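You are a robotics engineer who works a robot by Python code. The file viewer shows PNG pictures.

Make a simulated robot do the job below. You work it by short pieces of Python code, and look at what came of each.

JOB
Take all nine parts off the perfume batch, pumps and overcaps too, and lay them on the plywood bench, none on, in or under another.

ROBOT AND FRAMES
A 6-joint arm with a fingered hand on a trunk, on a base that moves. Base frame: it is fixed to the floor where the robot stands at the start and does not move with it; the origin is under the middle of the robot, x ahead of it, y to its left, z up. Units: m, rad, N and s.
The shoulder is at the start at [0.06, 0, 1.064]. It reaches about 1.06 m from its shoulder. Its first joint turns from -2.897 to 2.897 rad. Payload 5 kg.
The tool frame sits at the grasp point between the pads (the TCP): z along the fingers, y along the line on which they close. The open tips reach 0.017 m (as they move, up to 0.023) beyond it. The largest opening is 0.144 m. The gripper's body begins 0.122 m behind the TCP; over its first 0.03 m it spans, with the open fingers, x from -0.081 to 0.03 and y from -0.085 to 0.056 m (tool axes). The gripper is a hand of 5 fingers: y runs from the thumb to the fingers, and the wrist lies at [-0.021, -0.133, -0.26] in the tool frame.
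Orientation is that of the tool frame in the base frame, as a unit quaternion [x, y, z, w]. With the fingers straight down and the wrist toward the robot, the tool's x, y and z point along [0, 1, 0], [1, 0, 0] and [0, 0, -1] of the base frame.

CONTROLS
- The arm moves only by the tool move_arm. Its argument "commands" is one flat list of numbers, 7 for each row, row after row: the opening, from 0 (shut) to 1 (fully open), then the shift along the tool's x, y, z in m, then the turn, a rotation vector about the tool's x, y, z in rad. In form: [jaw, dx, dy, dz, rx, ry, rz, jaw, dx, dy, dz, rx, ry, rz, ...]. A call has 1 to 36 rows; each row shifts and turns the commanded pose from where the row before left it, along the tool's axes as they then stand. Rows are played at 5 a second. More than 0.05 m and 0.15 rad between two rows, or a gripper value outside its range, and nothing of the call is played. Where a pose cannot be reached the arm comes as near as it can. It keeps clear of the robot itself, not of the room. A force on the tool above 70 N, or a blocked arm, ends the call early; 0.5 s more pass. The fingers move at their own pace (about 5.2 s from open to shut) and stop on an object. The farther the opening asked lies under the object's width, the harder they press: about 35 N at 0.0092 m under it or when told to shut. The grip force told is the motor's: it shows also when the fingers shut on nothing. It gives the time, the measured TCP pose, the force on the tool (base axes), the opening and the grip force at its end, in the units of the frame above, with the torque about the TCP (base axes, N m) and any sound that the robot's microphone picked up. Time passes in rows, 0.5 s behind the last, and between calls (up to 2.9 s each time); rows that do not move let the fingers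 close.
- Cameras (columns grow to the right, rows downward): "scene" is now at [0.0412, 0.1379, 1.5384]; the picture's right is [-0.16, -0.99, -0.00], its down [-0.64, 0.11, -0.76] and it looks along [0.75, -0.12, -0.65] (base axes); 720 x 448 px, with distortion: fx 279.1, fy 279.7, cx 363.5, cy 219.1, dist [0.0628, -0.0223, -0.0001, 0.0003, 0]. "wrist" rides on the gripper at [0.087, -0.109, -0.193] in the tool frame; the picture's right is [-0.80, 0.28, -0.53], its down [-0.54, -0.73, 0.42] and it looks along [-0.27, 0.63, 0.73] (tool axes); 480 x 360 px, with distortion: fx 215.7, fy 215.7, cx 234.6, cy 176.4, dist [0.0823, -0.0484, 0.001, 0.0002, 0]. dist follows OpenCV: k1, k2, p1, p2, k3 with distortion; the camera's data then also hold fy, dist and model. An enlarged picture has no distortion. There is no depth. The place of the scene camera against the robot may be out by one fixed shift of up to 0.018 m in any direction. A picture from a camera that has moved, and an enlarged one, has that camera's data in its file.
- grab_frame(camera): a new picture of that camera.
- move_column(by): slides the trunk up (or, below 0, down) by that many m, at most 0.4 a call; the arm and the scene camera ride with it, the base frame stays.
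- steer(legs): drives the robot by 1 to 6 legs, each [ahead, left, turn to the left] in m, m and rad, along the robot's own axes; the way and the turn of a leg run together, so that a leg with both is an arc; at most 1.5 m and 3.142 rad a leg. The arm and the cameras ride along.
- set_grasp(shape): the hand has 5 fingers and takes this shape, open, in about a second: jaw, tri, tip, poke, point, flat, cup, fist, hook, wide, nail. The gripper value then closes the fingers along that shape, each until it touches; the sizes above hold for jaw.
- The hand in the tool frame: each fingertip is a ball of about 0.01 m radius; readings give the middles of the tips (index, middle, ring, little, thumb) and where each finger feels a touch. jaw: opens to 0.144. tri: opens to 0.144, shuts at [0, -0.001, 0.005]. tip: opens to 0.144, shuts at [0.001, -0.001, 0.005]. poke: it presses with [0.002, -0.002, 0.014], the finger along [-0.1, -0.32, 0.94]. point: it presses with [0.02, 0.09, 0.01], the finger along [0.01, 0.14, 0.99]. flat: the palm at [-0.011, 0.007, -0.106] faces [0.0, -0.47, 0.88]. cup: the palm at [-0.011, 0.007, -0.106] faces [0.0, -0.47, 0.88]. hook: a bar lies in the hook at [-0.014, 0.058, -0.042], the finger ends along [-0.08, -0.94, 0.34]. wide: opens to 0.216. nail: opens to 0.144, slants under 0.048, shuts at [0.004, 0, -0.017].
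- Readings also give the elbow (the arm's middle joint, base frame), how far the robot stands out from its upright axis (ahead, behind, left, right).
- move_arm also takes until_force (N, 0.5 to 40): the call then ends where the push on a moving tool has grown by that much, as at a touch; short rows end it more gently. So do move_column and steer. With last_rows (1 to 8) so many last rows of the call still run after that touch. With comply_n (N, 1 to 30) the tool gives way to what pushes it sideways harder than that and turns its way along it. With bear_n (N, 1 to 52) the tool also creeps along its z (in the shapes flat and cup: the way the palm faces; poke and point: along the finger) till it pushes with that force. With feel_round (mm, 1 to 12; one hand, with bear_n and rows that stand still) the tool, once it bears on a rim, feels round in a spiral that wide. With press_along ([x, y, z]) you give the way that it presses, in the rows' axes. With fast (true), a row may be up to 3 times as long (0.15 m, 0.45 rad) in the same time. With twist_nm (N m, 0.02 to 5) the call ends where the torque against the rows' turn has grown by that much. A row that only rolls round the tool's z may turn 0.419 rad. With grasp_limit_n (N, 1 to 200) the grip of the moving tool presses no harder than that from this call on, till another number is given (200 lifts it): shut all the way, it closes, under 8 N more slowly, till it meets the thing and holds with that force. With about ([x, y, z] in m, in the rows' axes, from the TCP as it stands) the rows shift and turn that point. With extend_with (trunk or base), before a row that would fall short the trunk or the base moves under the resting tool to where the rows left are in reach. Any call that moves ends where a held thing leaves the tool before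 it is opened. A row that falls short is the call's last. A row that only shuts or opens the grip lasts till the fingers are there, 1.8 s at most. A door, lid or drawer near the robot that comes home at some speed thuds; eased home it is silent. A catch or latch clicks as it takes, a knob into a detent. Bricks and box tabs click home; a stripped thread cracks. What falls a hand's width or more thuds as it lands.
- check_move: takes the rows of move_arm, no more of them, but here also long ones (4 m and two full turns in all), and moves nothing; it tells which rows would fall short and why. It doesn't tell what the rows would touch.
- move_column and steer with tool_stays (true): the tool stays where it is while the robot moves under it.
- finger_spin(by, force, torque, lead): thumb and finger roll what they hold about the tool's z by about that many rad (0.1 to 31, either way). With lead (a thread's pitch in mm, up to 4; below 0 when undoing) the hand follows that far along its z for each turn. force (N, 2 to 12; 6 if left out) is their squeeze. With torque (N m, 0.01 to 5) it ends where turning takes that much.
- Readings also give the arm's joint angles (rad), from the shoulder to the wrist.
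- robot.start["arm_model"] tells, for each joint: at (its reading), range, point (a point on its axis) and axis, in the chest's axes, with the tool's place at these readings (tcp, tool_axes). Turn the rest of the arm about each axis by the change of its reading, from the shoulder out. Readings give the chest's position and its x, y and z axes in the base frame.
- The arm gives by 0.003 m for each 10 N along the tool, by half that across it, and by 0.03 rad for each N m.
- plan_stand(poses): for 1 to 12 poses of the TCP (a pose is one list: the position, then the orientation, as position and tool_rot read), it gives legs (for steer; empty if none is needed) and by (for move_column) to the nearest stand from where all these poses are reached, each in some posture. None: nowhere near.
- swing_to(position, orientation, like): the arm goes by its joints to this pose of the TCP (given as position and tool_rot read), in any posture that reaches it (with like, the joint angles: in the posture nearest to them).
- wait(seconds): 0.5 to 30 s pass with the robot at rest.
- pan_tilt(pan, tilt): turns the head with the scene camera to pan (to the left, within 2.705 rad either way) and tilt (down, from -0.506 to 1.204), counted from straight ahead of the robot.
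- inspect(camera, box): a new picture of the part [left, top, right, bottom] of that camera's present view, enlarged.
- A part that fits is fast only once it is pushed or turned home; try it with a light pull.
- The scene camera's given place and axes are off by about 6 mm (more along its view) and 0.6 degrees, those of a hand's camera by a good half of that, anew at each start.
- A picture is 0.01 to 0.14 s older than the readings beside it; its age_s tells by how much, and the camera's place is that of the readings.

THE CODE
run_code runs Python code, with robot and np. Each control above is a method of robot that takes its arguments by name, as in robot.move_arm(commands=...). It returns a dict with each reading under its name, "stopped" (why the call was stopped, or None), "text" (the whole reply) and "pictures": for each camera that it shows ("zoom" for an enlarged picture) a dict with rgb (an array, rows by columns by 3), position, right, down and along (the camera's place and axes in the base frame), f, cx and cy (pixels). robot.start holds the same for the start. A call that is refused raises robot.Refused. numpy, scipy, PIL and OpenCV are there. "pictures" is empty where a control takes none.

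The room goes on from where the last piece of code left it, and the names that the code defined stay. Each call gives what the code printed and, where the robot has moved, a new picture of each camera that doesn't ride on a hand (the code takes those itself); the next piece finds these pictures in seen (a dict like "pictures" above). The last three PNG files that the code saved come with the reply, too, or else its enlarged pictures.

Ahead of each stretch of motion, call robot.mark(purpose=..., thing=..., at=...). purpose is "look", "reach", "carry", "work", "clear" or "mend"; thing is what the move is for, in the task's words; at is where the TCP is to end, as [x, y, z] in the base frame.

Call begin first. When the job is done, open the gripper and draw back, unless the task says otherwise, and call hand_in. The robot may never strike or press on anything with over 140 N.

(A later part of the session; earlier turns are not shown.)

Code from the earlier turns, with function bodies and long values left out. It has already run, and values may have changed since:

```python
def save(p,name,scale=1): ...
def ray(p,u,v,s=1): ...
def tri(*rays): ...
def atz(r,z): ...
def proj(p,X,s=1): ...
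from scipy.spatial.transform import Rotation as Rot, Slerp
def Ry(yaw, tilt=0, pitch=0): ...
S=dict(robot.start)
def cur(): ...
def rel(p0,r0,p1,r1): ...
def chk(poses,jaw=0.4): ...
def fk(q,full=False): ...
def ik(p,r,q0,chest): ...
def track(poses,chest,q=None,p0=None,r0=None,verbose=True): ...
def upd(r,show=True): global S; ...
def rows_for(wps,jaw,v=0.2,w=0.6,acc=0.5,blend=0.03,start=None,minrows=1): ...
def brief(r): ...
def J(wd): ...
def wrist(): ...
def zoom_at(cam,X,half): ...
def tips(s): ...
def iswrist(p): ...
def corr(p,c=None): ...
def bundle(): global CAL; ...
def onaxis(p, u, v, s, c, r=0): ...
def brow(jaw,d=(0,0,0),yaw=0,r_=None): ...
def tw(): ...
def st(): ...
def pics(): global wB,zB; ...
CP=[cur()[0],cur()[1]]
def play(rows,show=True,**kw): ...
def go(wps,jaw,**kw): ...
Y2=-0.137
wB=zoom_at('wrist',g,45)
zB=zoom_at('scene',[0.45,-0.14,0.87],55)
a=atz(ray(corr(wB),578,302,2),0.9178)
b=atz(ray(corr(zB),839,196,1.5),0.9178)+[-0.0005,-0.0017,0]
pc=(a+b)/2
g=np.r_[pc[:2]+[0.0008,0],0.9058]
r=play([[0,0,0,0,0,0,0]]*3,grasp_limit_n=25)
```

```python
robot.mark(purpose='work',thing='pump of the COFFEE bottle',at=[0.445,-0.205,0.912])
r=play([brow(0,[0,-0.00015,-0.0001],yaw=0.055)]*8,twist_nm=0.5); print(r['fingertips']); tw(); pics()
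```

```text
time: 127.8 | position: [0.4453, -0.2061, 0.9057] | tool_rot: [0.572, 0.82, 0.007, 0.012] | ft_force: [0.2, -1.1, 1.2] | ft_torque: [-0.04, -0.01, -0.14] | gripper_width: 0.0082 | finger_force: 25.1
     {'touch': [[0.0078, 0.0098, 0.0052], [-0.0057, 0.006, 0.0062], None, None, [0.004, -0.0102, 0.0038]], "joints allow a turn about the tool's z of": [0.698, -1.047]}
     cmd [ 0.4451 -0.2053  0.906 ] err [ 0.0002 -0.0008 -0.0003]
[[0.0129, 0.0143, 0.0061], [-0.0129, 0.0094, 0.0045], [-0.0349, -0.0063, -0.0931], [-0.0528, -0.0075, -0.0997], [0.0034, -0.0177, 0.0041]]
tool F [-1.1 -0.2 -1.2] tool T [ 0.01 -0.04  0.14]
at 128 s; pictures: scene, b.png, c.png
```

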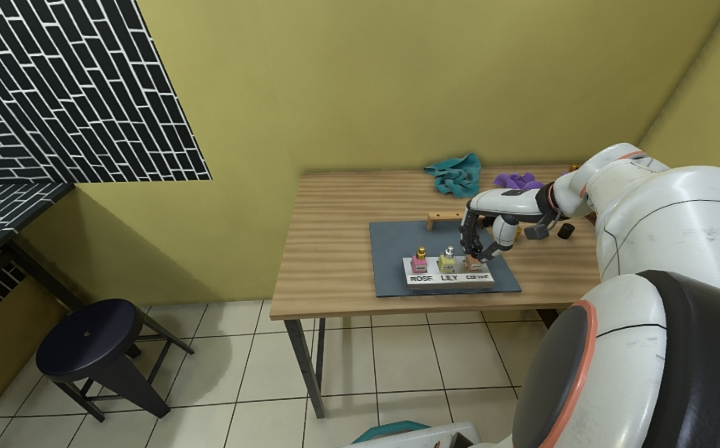

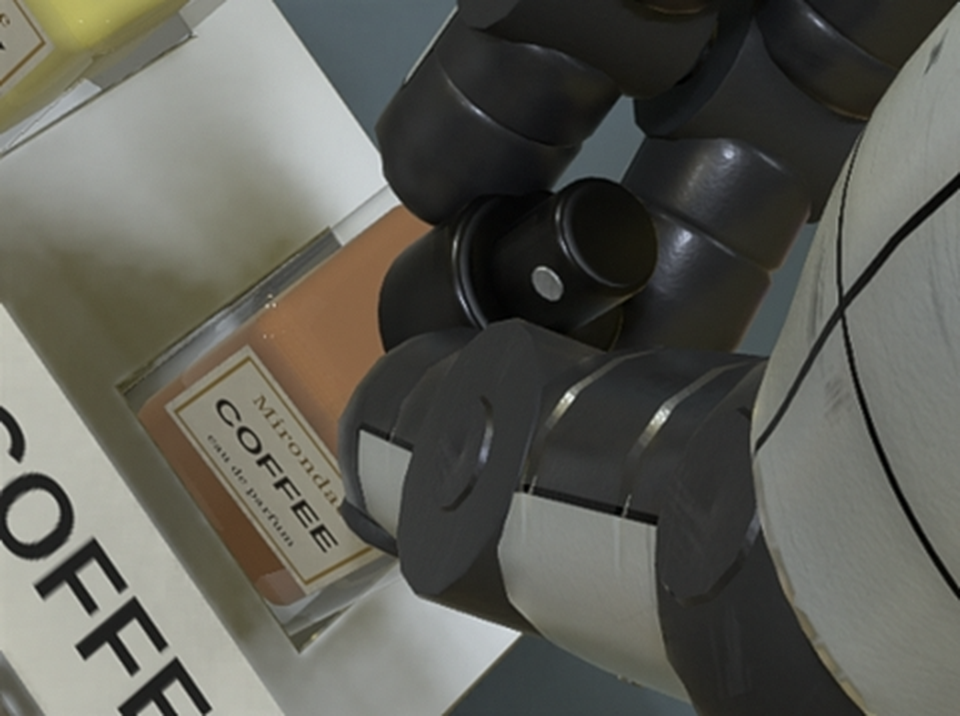

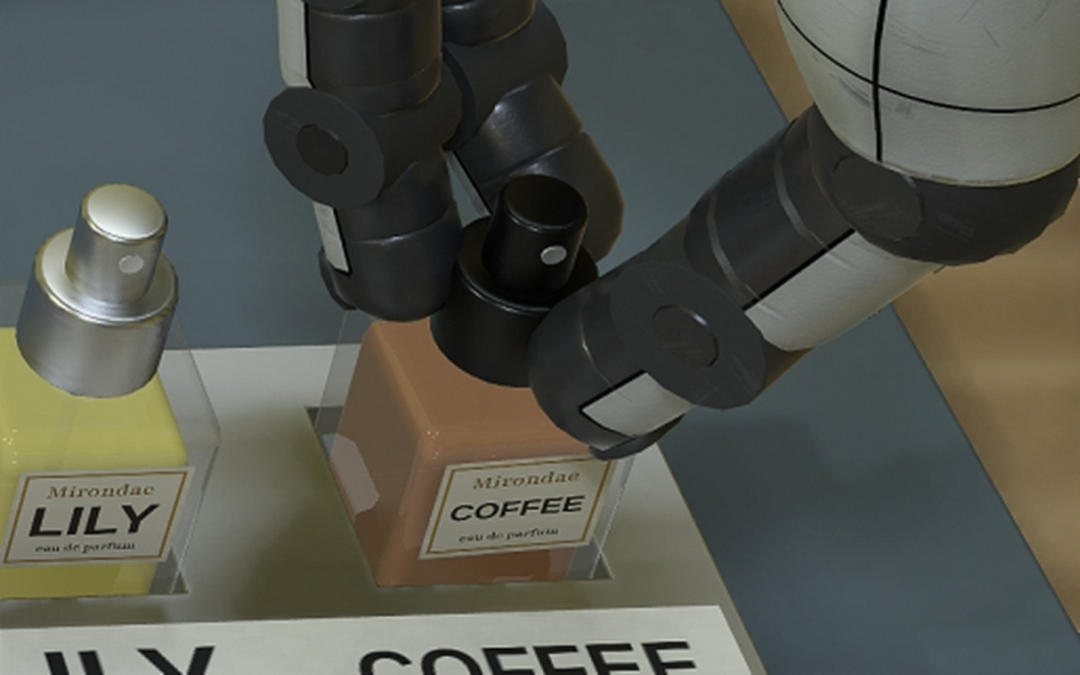

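```python
r=play([[0,0,0,0,0,0,-0.22]]*2,grasp_limit_n=32); print(r['fingertips']); tw(); pics()
```

```text
time: 128.7 | position: [0.4455, -0.2062, 0.9056] | tool_rot: [0.38, 0.925, 0.004, 0.01] | ft_force: [0.4, -1.1, 1.0] | ft_torque: [-0.04, 0.01, -0.02] | gripper_width: 0.006 | finger_force: 24.4
     {'touch': [[0.0086, 0.0093, 0.0047], [-0.0073, 0.0063, 0.0061], None, None, [-0.0003, -0.0097, 0.0038]], "joints allow a turn about the tool's z of": [1.222, -0.698]}
     cmd [ 0.4451 -0.2053  0.906 ] err [ 0.0004 -0.0009 -0.0004]
[[0.0139, 0.0134, 0.006], [-0.0135, 0.0101, 0.0048], [-0.0349, -0.0063, -0.0931], [-0.0528, -0.0075, -0.0997], [-0.0023, -0.016, 0.0027]]
tool F [-1.1 -0.5 -1. ] tool T [ 0.04 -0.02  0.02]
at 129 s; pictures: scene, b.png, c.png
```

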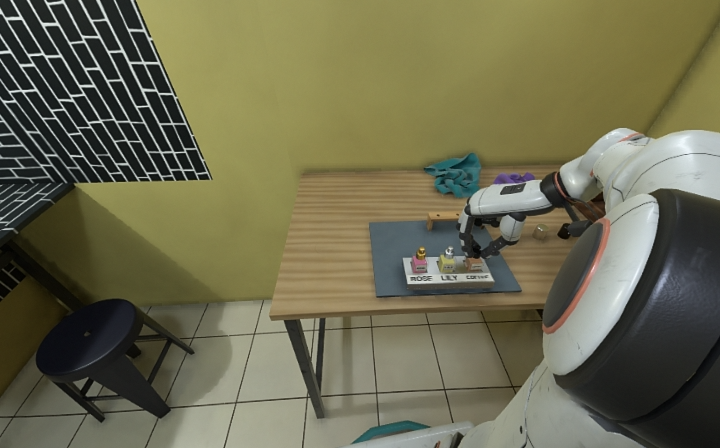

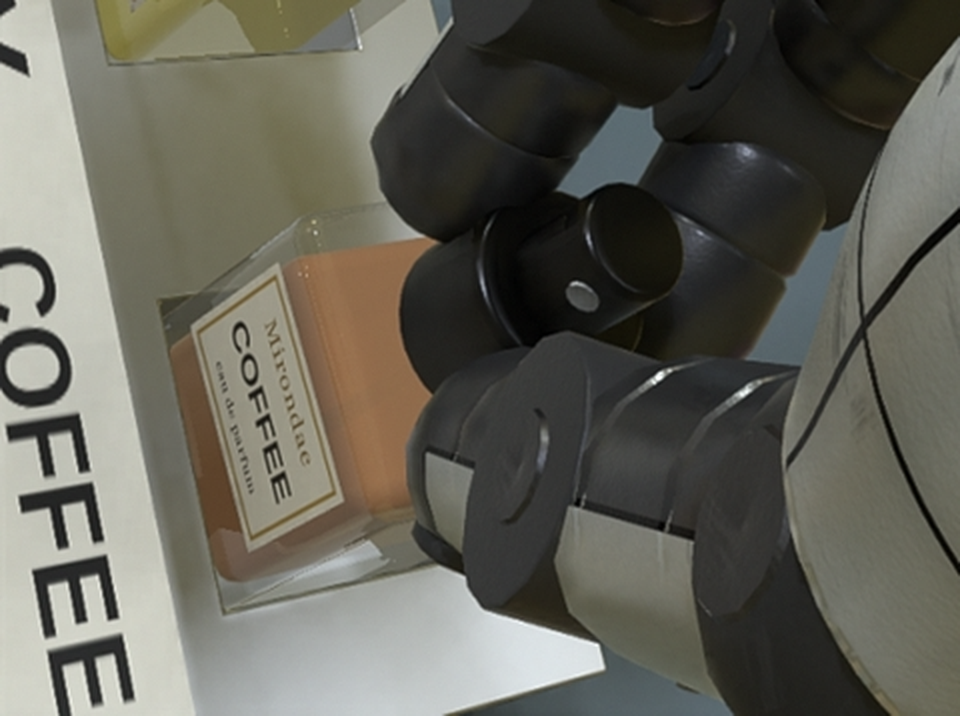

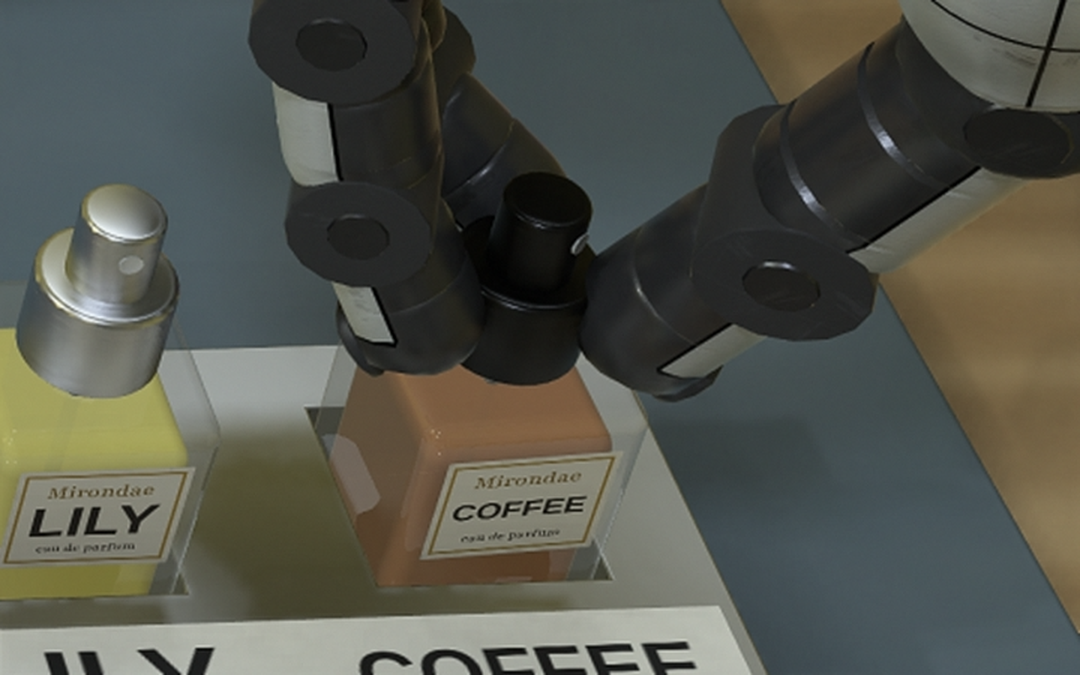

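```python
r=play([brow(0,[0,0,0.0001],yaw=0.13)]*4+[brow(0,[0,0,0.002])]*2,grasp_limit_n=15); print(r['fingertips']); tw(); pics()
```

```text
time: 130.4 | position: [0.4452, -0.2045, 0.9084] | tool_rot: [0.13, 0.991, 0.006, 0.007] | ft_force: [-0.2, -0.3, -0.8] | ft_torque: [0.01, 0.01, -0.02] | gripper_width: 0.0057 | finger_force: 14.7
     {'touch': [[0.0079, 0.009, 0.0061], [-0.0076, 0.0068, 0.0043], None, None, [0.0007, -0.0102, 0.0041]], "joints allow a turn about the tool's z of": [1.745, -0.175]}
     cmd [ 0.4451 -0.2053  0.9104] err [ 0.0001  0.0008 -0.002 ]
[[0.014, 0.0126, 0.007], [-0.0132, 0.0113, 0.0053], [-0.0365, -0.0057, -0.0939], [-0.0528, -0.0075, -0.0997], [-0.0014, -0.0166, 0.0041]]
tool F [ 0.1 -0.4  0.8] tool T [-0.01  0.01  0.02]
at 130 s; pictures: scene, b.png, c.png
```

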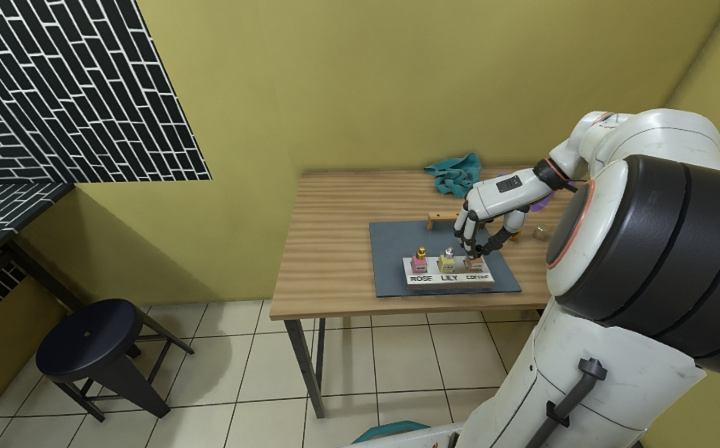

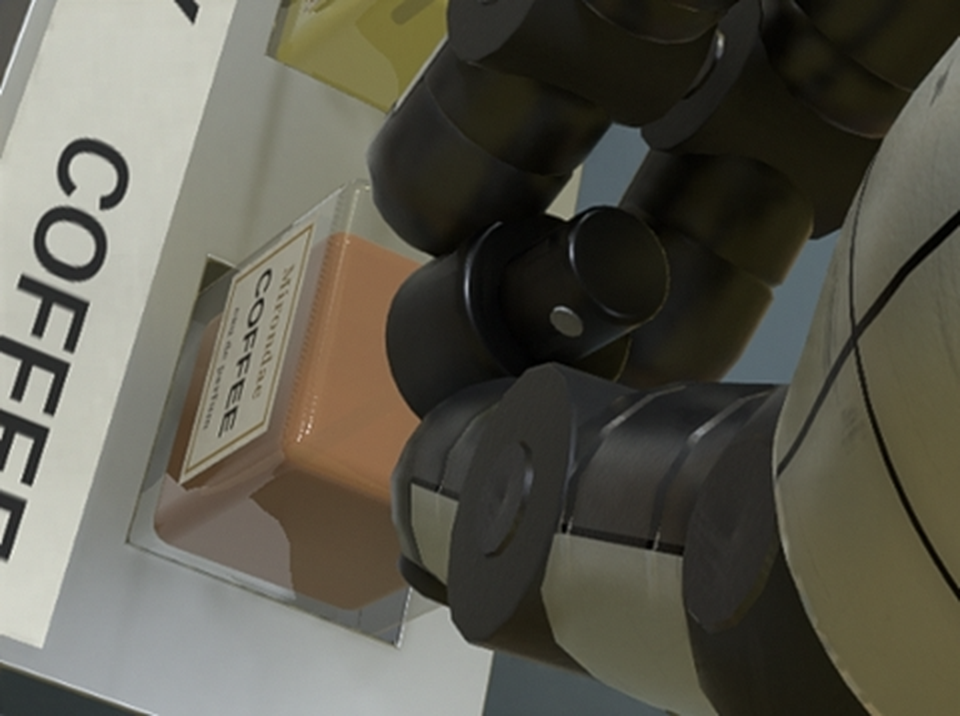

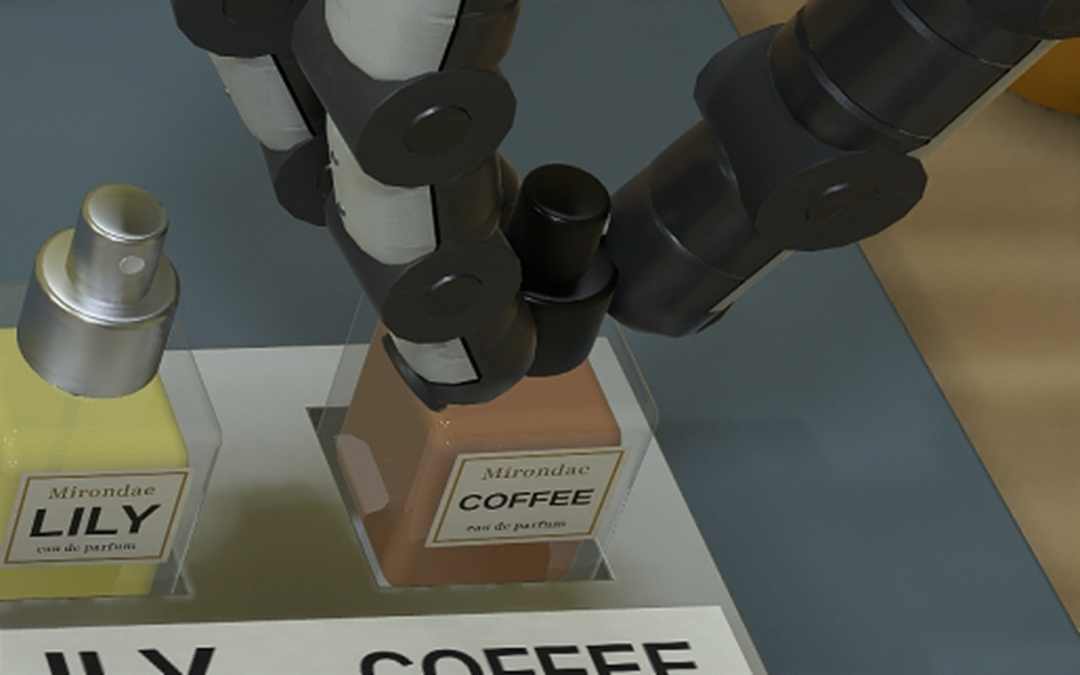

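```python
r=play([brow(0,[0,0,-0.002])]*2)
robot.mark(purpose='clear',thing='pump of the COFFEE bottle',at=list(S['position']))
r=play([[J(0.030),0,0,0,0,0,0]])
zB=zoom_at('scene',[0.45,-0.14,0.87],55); save(zB,'a.png',1.5)
PL=atz(ray(corr(zB),562,200,1.5),0.9178); PR=atz(ray(corr(zB),282,210,1.5),0.9178); print(PL,PR)
g=np.r_[PL[:2]+[0.0005,-0.0012],0.9064]
robot.mark(purpose='reach',thing='pump of the LILY bottle',at=[float(x) for x in g])
Y3=Y2+0.08
r=go([(CP[0]+[0,0,0.045],Ry(1.15)),(g+[0,0,0.045],Ry(Y3+0.1)),(g,Ry(Y3,0,-0.02))],J(0.030),v=0.12,w=0.7,acc=0.3,blend=0.02); st(); print(tips(S)[[0,1,4]]); pics()
```

```text
time: 131.1 | position: [0.4465, -0.2056, 0.9057] | tool_rot: [0.13, 0.991, 0.006, 0.007] | ft_force: [0.4, -1.1, 1.3] | ft_torque: [0.01, 0.03, 0.04] | gripper_width: 0.0063 | finger_force: 15.1
     {'touch': [[0.009, 0.0098, 0.0062], [-0.0069, 0.0057, 0.0034], None, None, [0.001, -0.0101, 0.0046]], "joints allow a turn about the tool's z of": [1.745, -0.175]}
     cmd [ 0.4451 -0.2053  0.9064] err [ 0.0014 -0.0003 -0.0007]
time: 132.6 | position: [0.4459, -0.2066, 0.9052] | tool_rot: [0.129, 0.992, 0.006, 0.008] | ft_force: [-0.1, -0.2, 0.3] | ft_torque: [0.02, -0.01, -0.02] | gripper_width: 0.0309 | finger_force: 0.1
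     {'mean force': [0.2, -0.18, 0.81], "joints allow a turn about the tool's z of": [1.745, -0.175]}
     cmd [ 0.4451 -0.2053  0.9064] err [ 0.0008 -0.0013 -0.0012]
[ 0.4543 -0.1401  0.9178] [ 0.4623 -0.0751  0.9178]
time: 136.0 | position: [0.4541, -0.1405, 0.905] | tool_rot: [0.726, 0.687, 0.007, 0.009] | ft_force: [-0.5, 0.3, 0.2] | ft_torque: [0.01, -0.02, -0.01] | gripper_width: 0.0306 | finger_force: 0.0
     {"joints allow a turn about the tool's z of": [0.175, -1.745]}
     cmd [ 0.4548 -0.1413  0.9064] err [-0.0007  0.0008 -0.0014]
[0.0109, 0.0249, 0.0049] [0.0, -0.0264, 0.0038] ypr [-0.0552 -0.0227 -0.0022]
tool F [ 0.3 -0.5 -0.2] tool T [-0.02  0.01  0.01]
[[ 0.4797 -0.131   0.9006]
 [ 0.4779 -0.154   0.9002]
 [ 0.4278 -0.1391  0.9006]]
at 136 s; pictures: scene, a.png, b.png, c.png
```

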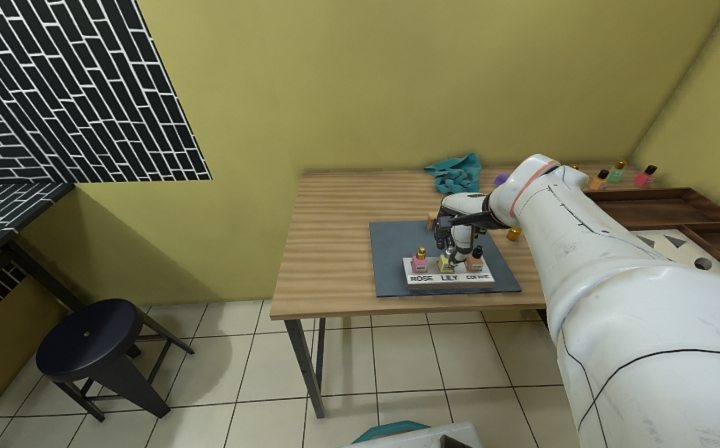

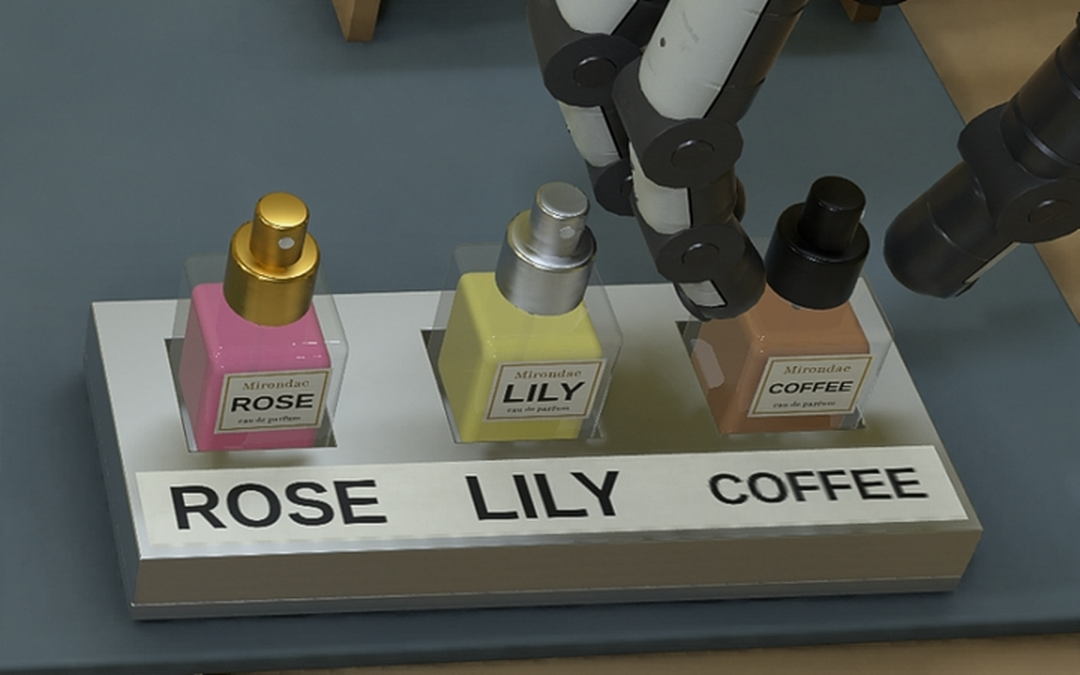

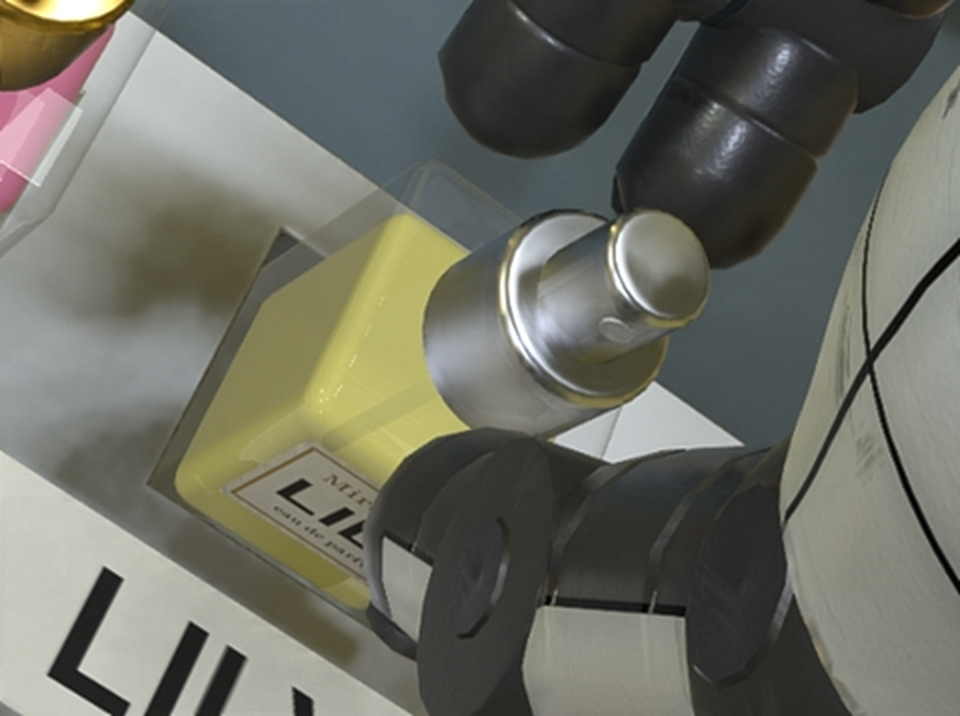

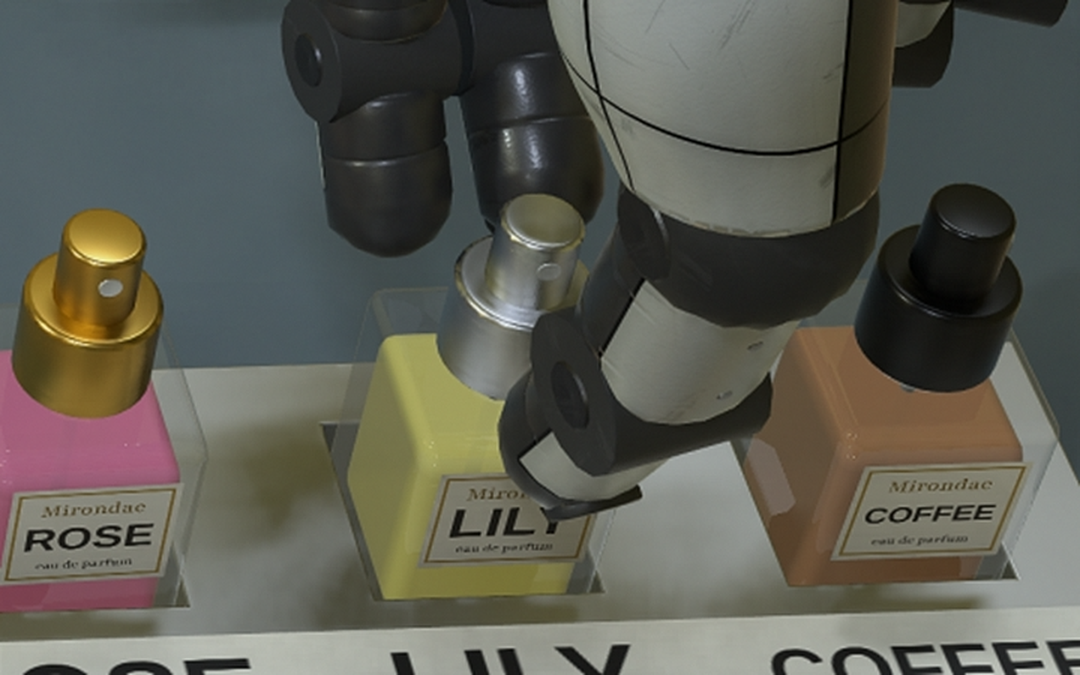

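```python
r=play([[0,0,0,0,0,0,0]]*2,grasp_limit_n=27); print(r['fingertips'])
robot.mark(purpose='work',thing='pump of the LILY bottle',at=[float(x) for x in g])
r=play([[0,0,0,0,0,0,-a] for a in (0.08,0.14,0.2,0.22,0.22,0.14)]); print(r['fingertips']); tw(); pics()
```

```text
time: 137.9 | position: [0.4541, -0.1402, 0.905] | tool_rot: [0.726, 0.688, 0.007, 0.009] | ft_force: [-0.2, 0.5, -0.3] | ft_torque: [0.02, -0.01, -0.02] | gripper_width: 0.0103 | finger_force: 18.7
     {'mean force': [-0.12, 0.17, 0.25], 'touch': [[0.0082, 0.0075, 0.0058], [-0.0067, 0.009, 0.0037], None, None, [-0.0001, -0.0091, 0.0033]], "joints allow a turn about the tool's z of": [0.175, -1.745]}
     cmd [ 0.4548 -0.1413  0.9064] err [-0.0007  0.0011 -0.0014]
[[0.0135, 0.0133, 0.0062], [-0.0117, 0.0134, 0.0049], [-0.0349, -0.0098, -0.0876], [-0.0522, -0.0086, -0.0963], [0.0012, -0.0172, 0.0038]]
time: 139.6 | position: [0.4565, -0.1408, 0.9064] | tool_rot: [0.311, 0.95, 0.0, 0.012] | ft_force: [0.6, 0.3, -0.1] | ft_torque: [0.07, -0.1, -0.14] | gripper_width: 0.0089 | finger_force: 27.2
     {'touch': [[0.0081, 0.0104, 0.0088], [-0.0067, 0.0027, 0.0036], None, None, [0.0095, -0.0079, 0.0018]], "joints allow a turn about the tool's z of": [1.047, -0.698]}
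     cmd [ 0.4548 -0.1413  0.9064] err [0.0017 0.0005 0.    ]
[[0.0117, 0.015, 0.0047], [-0.0129, 0.0066, 0.0013], [-0.0369, -0.0061, -0.0929], [-0.0533, -0.0072, -0.1001], [0.0163, -0.0133, 0.0031]]
tool F [-0.3  0.6  0.1] tool T [-0.11 -0.04  0.14]
at 140 s; pictures: scene, b.png, c.png
```

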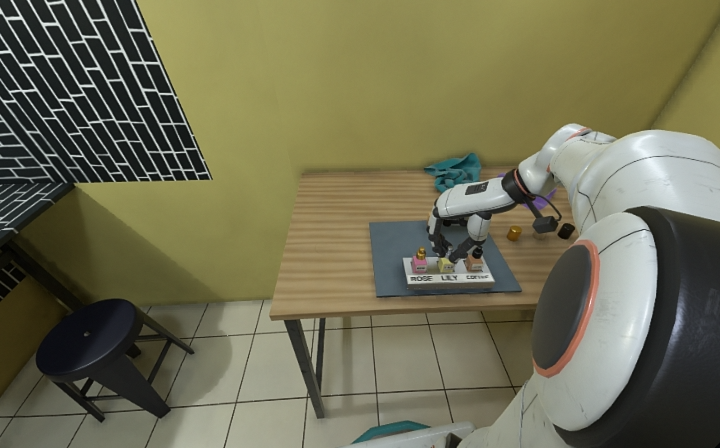

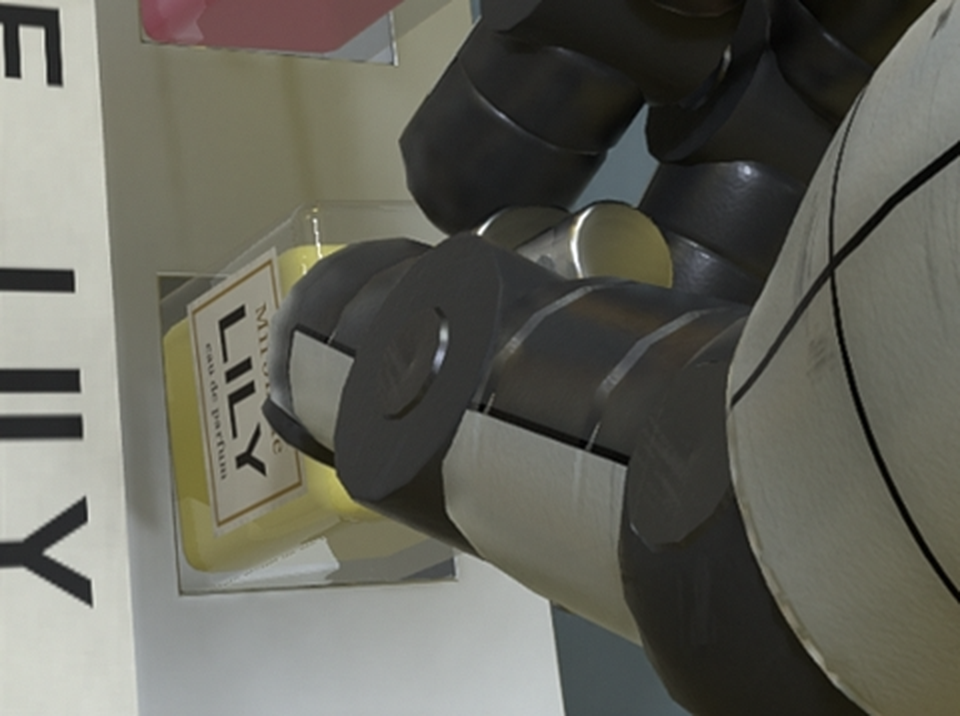

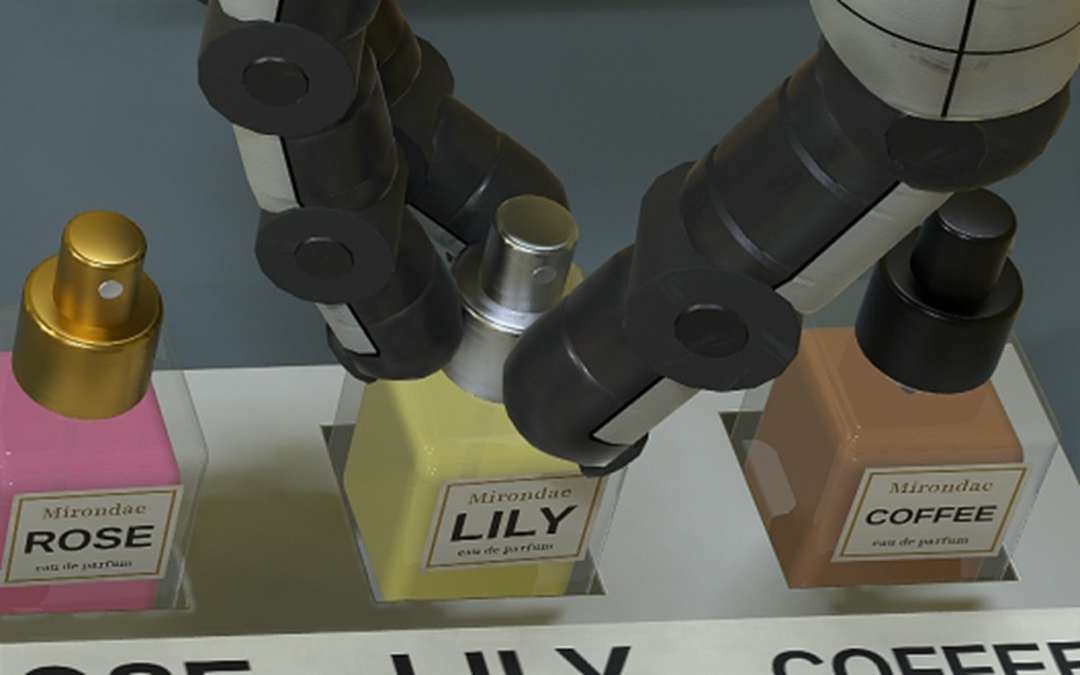

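```python
PLc=np.array([0.4543,-0.1402,0.9062])
robot.mark(purpose='mend',thing='pump of the LILY bottle',at=[0.454,-0.1455,0.906])
r=play([[J(0.032),0,0,0,0,0,0]])
def offpose(pc,yaw,ox=0.0055,pitch=-0.02):
    R_=Ry(yaw,0,pitch); return (np.array(pc)-R_.apply([ox,-0.0005,0]),R_)
r=go([offpose(PLc,Y3)],J(0.032),v=0.1,w=0.9,acc=0.3); st(); print(tips(S)[[0,1,4]]); pics()
print(cur()[1].inv().apply(PLc-cur()[0]))
```

```text
time: 141.1 | position: [0.4542, -0.1411, 0.906] | tool_rot: [0.308, 0.951, 0.0, 0.01] | ft_force: [0.6, -0.7, 0.5] | ft_torque: [0.04, 0.01, 0.0] | gripper_width: 0.034 | finger_force: 0.0
     {'mean force': [0.4, 0.21, 0.14], "joints allow a turn about the tool's z of": [1.047, -0.698]}
     cmd [ 0.4548 -0.1413  0.9064] err [-0.0006  0.0002 -0.0004]
time: 143.2 | position: [0.455, -0.1445, 0.9055] | tool_rot: [0.728, 0.686, 0.004, 0.01] | ft_force: [1.0, 0.6, -0.6] | ft_torque: [0.03, 0.01, 0.03] | gripper_width: 0.0339 | finger_force: 0.0
     {"joints allow a turn about the tool's z of": [0.175, -1.745]}
     cmd [ 0.4545 -0.1457  0.9062] err [ 0.0005  0.0012 -0.0007]
[0.0124, 0.0259, 0.005] [0.0014, -0.0266, 0.0035] ypr [-0.0593 -0.02   -0.0079]
tool F [0.7 1.  0.6] tool T [ 0.01  0.03 -0.03]
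[[ 0.4817 -0.1337  0.9009]
 [ 0.4799 -0.1594  0.9003]
 [ 0.4286 -0.1416  0.9015]]
[ 0.0042 -0.0009 -0.0008]
at 143 s; pictures: scene, b.png, c.png
```

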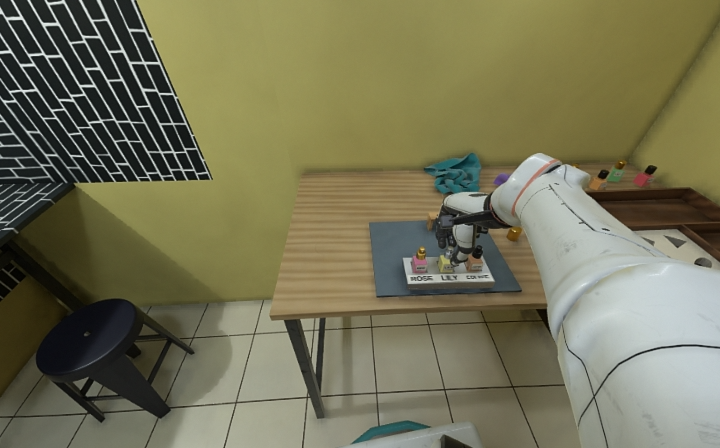

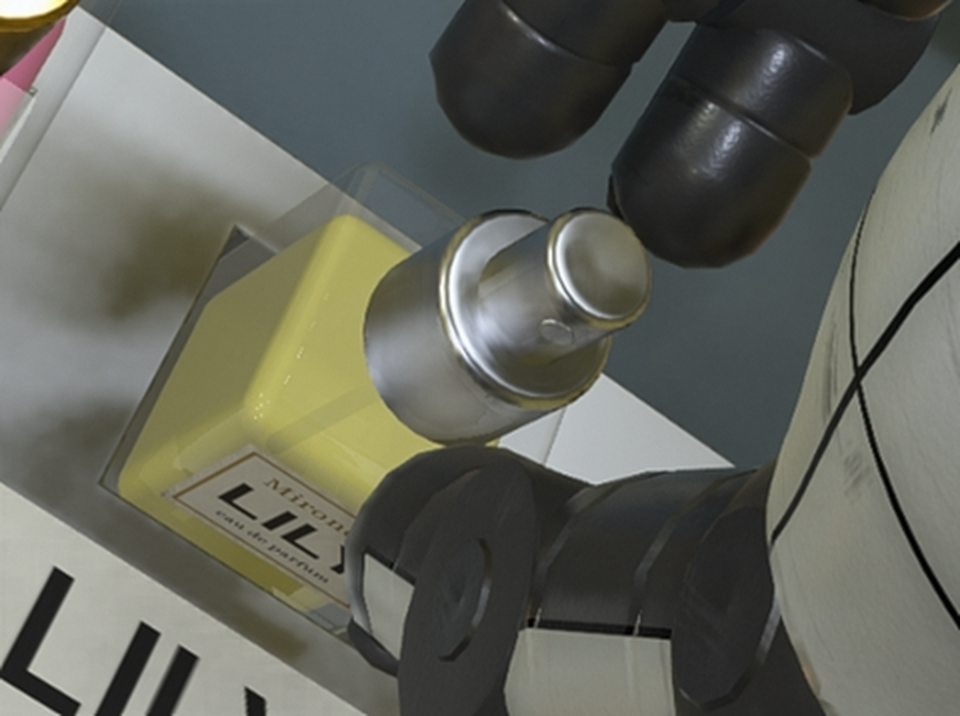

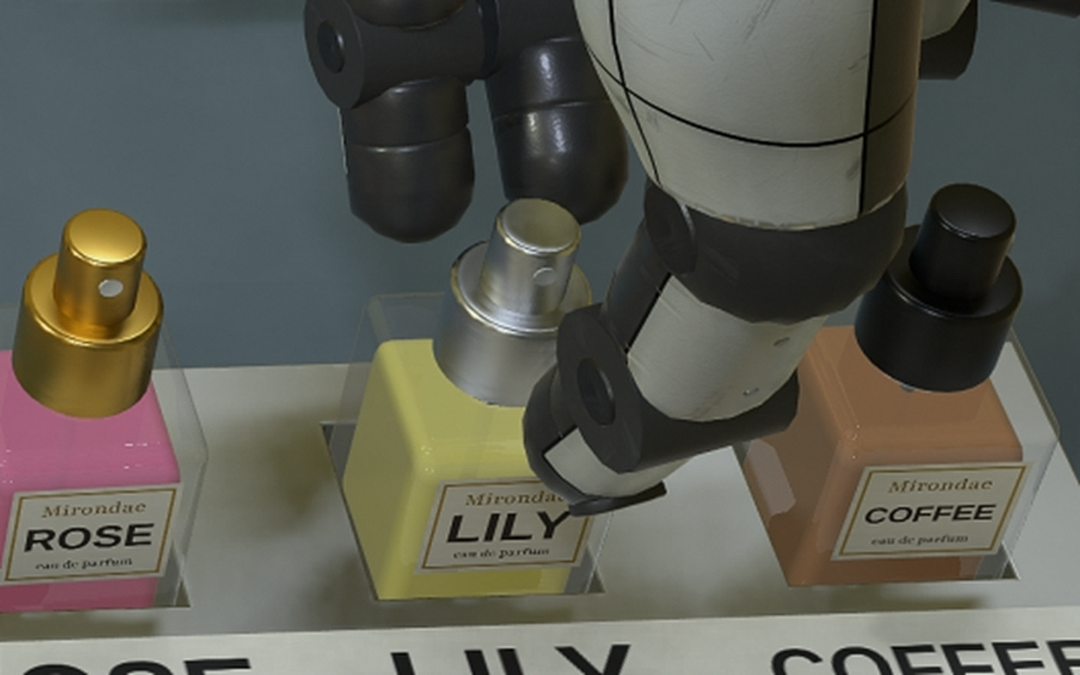

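```python
r=play([[0,0,0,0,0,0,0]],grasp_limit_n=25); print(r['fingertips']); tw(); pics()
```

```text
time: 145.1 | position: [0.4549, -0.1446, 0.9053] | tool_rot: [0.727, 0.686, 0.005, 0.009] | ft_force: [-1.2, 0.0, 0.9] | ft_torque: [0.02, 0.02, -0.01] | gripper_width: 0.0101 | finger_force: 17.7
     {'mean force': [-0.03, -0.14, 0.24], 'touch': [[0.0095, 0.0099, 0.005], [-0.0051, 0.0028, 0.0013], None, None, [0.0018, -0.0092, 0.0041]], "joints allow a turn about the tool's z of": [0.175, -1.745]}
     cmd [ 0.4545 -0.1457  0.9062] err [ 0.0004  0.0011 -0.0009]
[[0.0126, 0.0156, 0.005], [-0.0123, 0.0028, 0.002], [-0.0349, -0.0097, -0.0851], [-0.0503, -0.0099, -0.0945], [0.0003, -0.0169, 0.0027]]
tool F [-0.1 -1.2 -0.9] tool T [0.02 0.02 0.01]
at 145 s; pictures: scene, b.png, c.png
```

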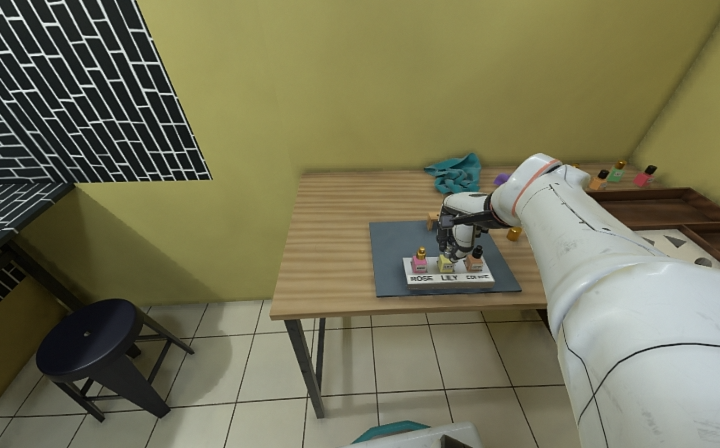

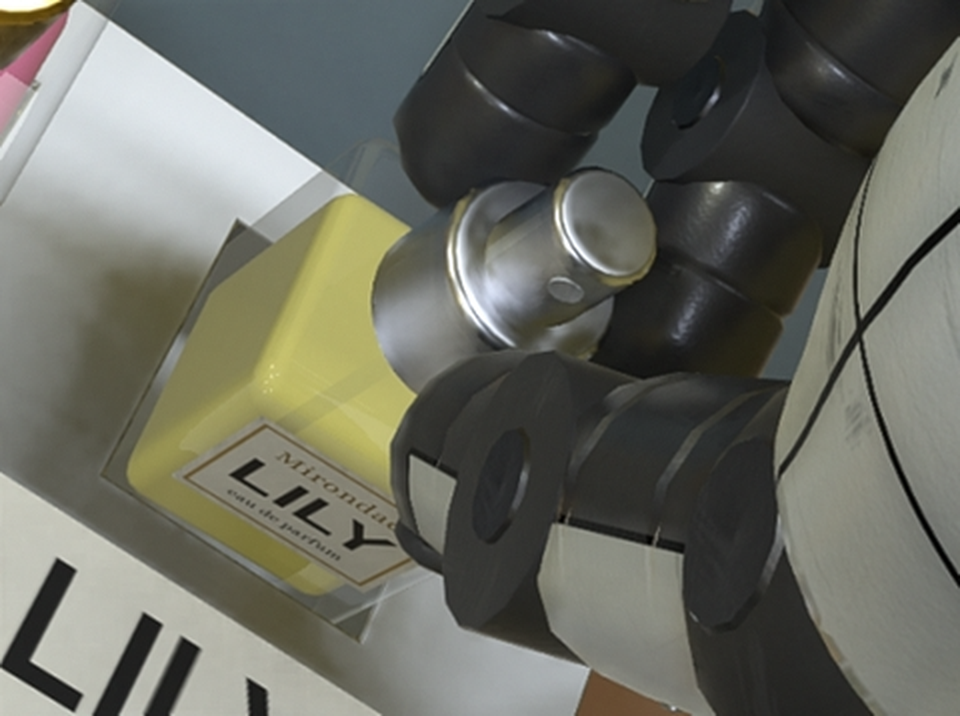

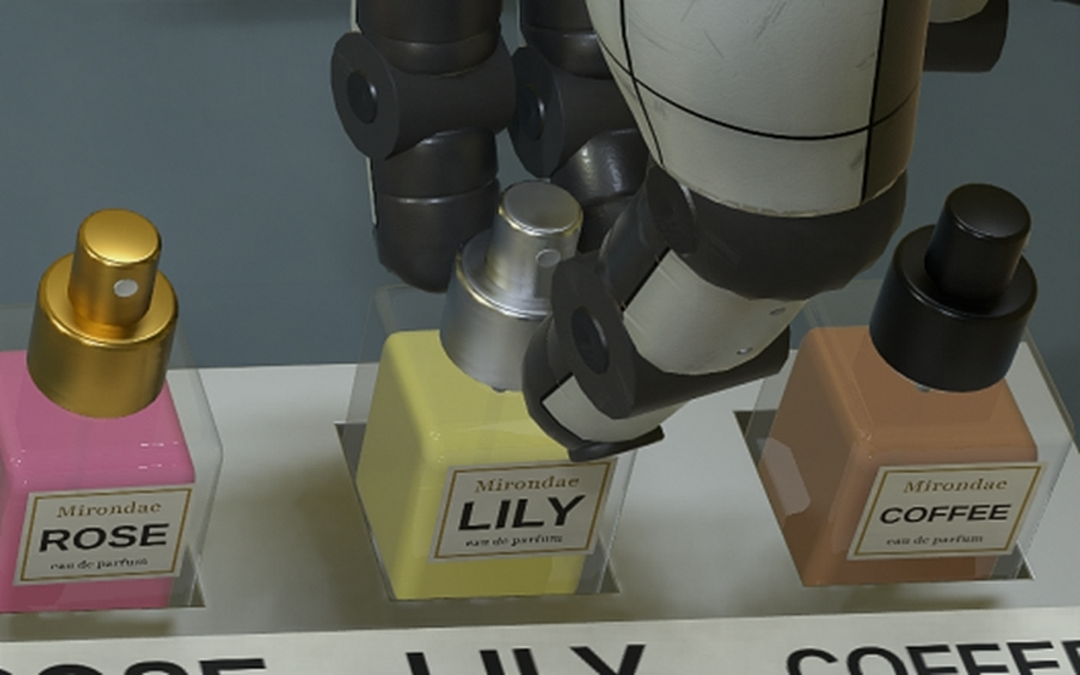

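```python
def twist_rows(c_tool,angles,jaw=0,rise=0):
    p0,r0=CP[0].copy(),CP[1]; c=p0+r0.apply(c_tool); rows=[]
    for a in angles:
        Rz=Rot.from_euler('z',a); p1=c+Rz.apply(p0-c)+[0,0,rise]; r1=Rz*r0; c=c+[0,0,rise]
        rows.append([jaw]+rel(p0,r0,p1,r1)); p0,r0=p1,r1
    return rows
robot.mark(purpose='work',thing='pump of the LILY bottle',at=[0.458,-0.144,0.906])
r=play(twist_rows([0.0045,0.0005,0],[0.15,0.25,0.25,0.12]),fast=True,grasp_limit_n=28); print(r['fingertips']); tw(); pics()
```

```text
time: 146.4 | position: [0.4564, -0.1458, 0.9057] | tool_rot: [0.417, 0.909, 0.005, 0.007] | ft_force: [-2.5, -0.7, 2.7] | ft_torque: [0.02, 0.0, -0.01] | gripper_width: 0.0031 | finger_force: 27.9
     {'touch': [[0.0114, 0.0116, 0.0057], [-0.0055, -0.0003, 0.0041], None, None, [0.0021, -0.0082, 0.0045]], "joints allow a turn about the tool's z of": [0.873, -0.873]}
     cmd [ 0.4578 -0.145   0.9062] err [-0.0014 -0.0008 -0.0005]
[[0.0127, 0.0177, 0.0072], [-0.0134, -0.0024, 0.0003], [-0.0352, -0.0064, -0.0936], [-0.0524, -0.0081, -0.0994], [-0.0003, -0.0147, 0.0029]]
tool F [ 1.1 -2.3 -2.7] tool T [-0.01  0.02  0.01]
at 146 s; pictures: scene, b.png, c.png
```

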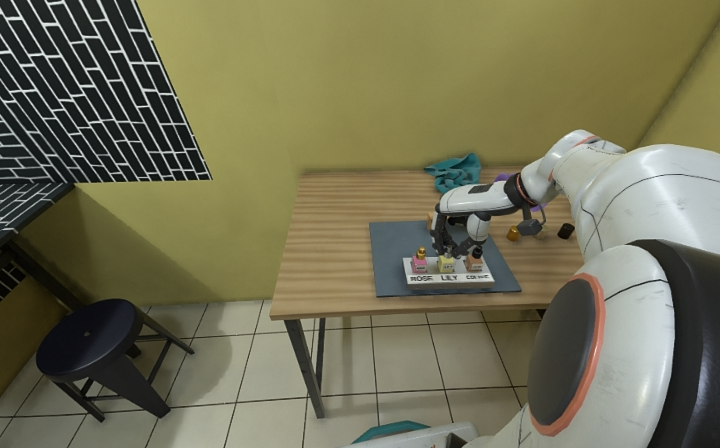

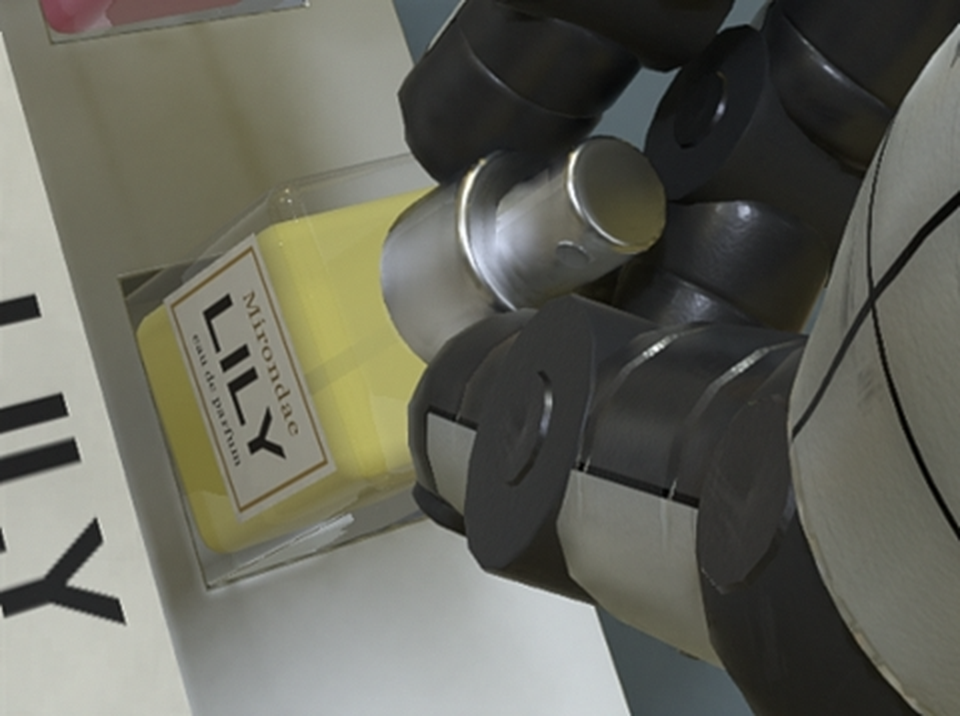

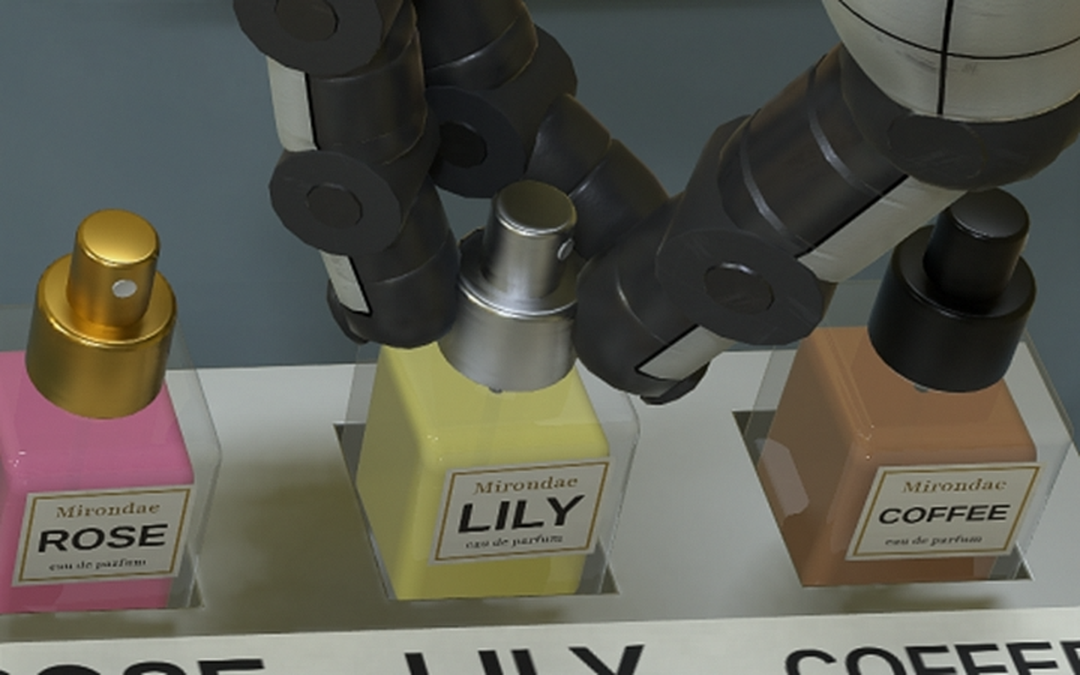

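```python
robot.mark(purpose='clear',thing='pump of the LILY bottle',at=list(S['position']))
r=play([[J(0.032),0,0,0,0,0,0]])
PRc=np.array([0.4623,-0.0752,0.9062]); g,Rg=offpose(PRc,Y3+0.08)
robot.mark(purpose='reach',thing='pump of the ROSE bottle',at=[float(x) for x in g])
r=go([(CP[0]+[0,0,0.045],Ry(0.6)),(g+[0,0,0.045],Ry(Y3+0.15)),(g,Rg)],J(0.032),v=0.12,w=0.7,acc=0.3,blend=0.02); st(); print(tips(S)[[0,1,4]])
e=cur()[1].inv().apply(PRc-cur()[0]); print(e)
if 0.003<e[0]<0.0065 and abs(e[2])<0.0016:
    r=play([[0,0,0,0,0,0,0]],grasp_limit_n=25); print(r['fingertips']); tw()
pics()
```

```text
time: 148.0 | position: [0.4582, -0.1449, 0.9053] | tool_rot: [0.417, 0.909, 0.007, 0.003] | ft_force: [-0.5, 0.0, -0.2] | ft_torque: [-0.02, -0.01, 0.02] | gripper_width: 0.0324 | finger_force: 0.1
     {'mean force': [-0.05, -0.16, 0.71], "joints allow a turn about the tool's z of": [0.873, -0.873]}
     cmd [ 0.4578 -0.145   0.9062] err [ 0.0004  0.0001 -0.0009]
time: 150.6 | position: [0.4619, -0.0801, 0.9067] | tool_rot: [0.698, 0.716, 0.004, 0.011] | ft_force: [-0.3, 0.0, 0.5] | ft_torque: [-0.01, -0.01, 0.0] | gripper_width: 0.0324 | finger_force: 0.1
     {"joints allow a turn about the tool's z of": [0.0, -1.745]}
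     cmd [ 0.4629 -0.0807  0.9062] err [-0.001   0.0006  0.0005]
[0.0127, 0.0257, 0.0061] [-0.0001, -0.027, 0.0034] ypr [ 0.0256 -0.0211 -0.0102]
tool F [ 0.  -0.3 -0.5] tool T [-0.01 -0.01 -0.  ]
[[ 0.4874 -0.0668  0.901 ]
 [ 0.4894 -0.0913  0.9019]
 [ 0.435  -0.0809  0.9027]]
[0.0049 0.0005 0.0005]
time: 152.7 | position: [0.4614, -0.0801, 0.9065] | tool_rot: [0.699, 0.716, 0.005, 0.009] | ft_force: [-1.1, -0.9, 0.0] | ft_torque: [-0.01, 0.04, -0.04] | gripper_width: 0.0116 | finger_force: 17.6
     {'mean force': [-0.22, -0.06, -0.02], 'touch': [[0.0093, 0.0119, 0.0034], [-0.0047, 0.004, 0.002], None, None, [0.002, -0.009, 0.0048]], "joints allow a turn about the tool's z of": [0.0, -1.745]}
     cmd [ 0.4629 -0.0807  0.9062] err [-0.0015  0.0006  0.0003]
[[0.012, 0.0194, 0.0068], [-0.0127, 0.0039, 0.0021], [-0.0348, -0.0083, -0.0857], [-0.051, -0.0096, -0.0947], [0.0005, -0.0148, 0.0029]]
tool F [-0.9 -1.1 -0. ] tool T [ 0.04 -0.01  0.04]
at 153 s; pictures: scene, b.png, c.png
```

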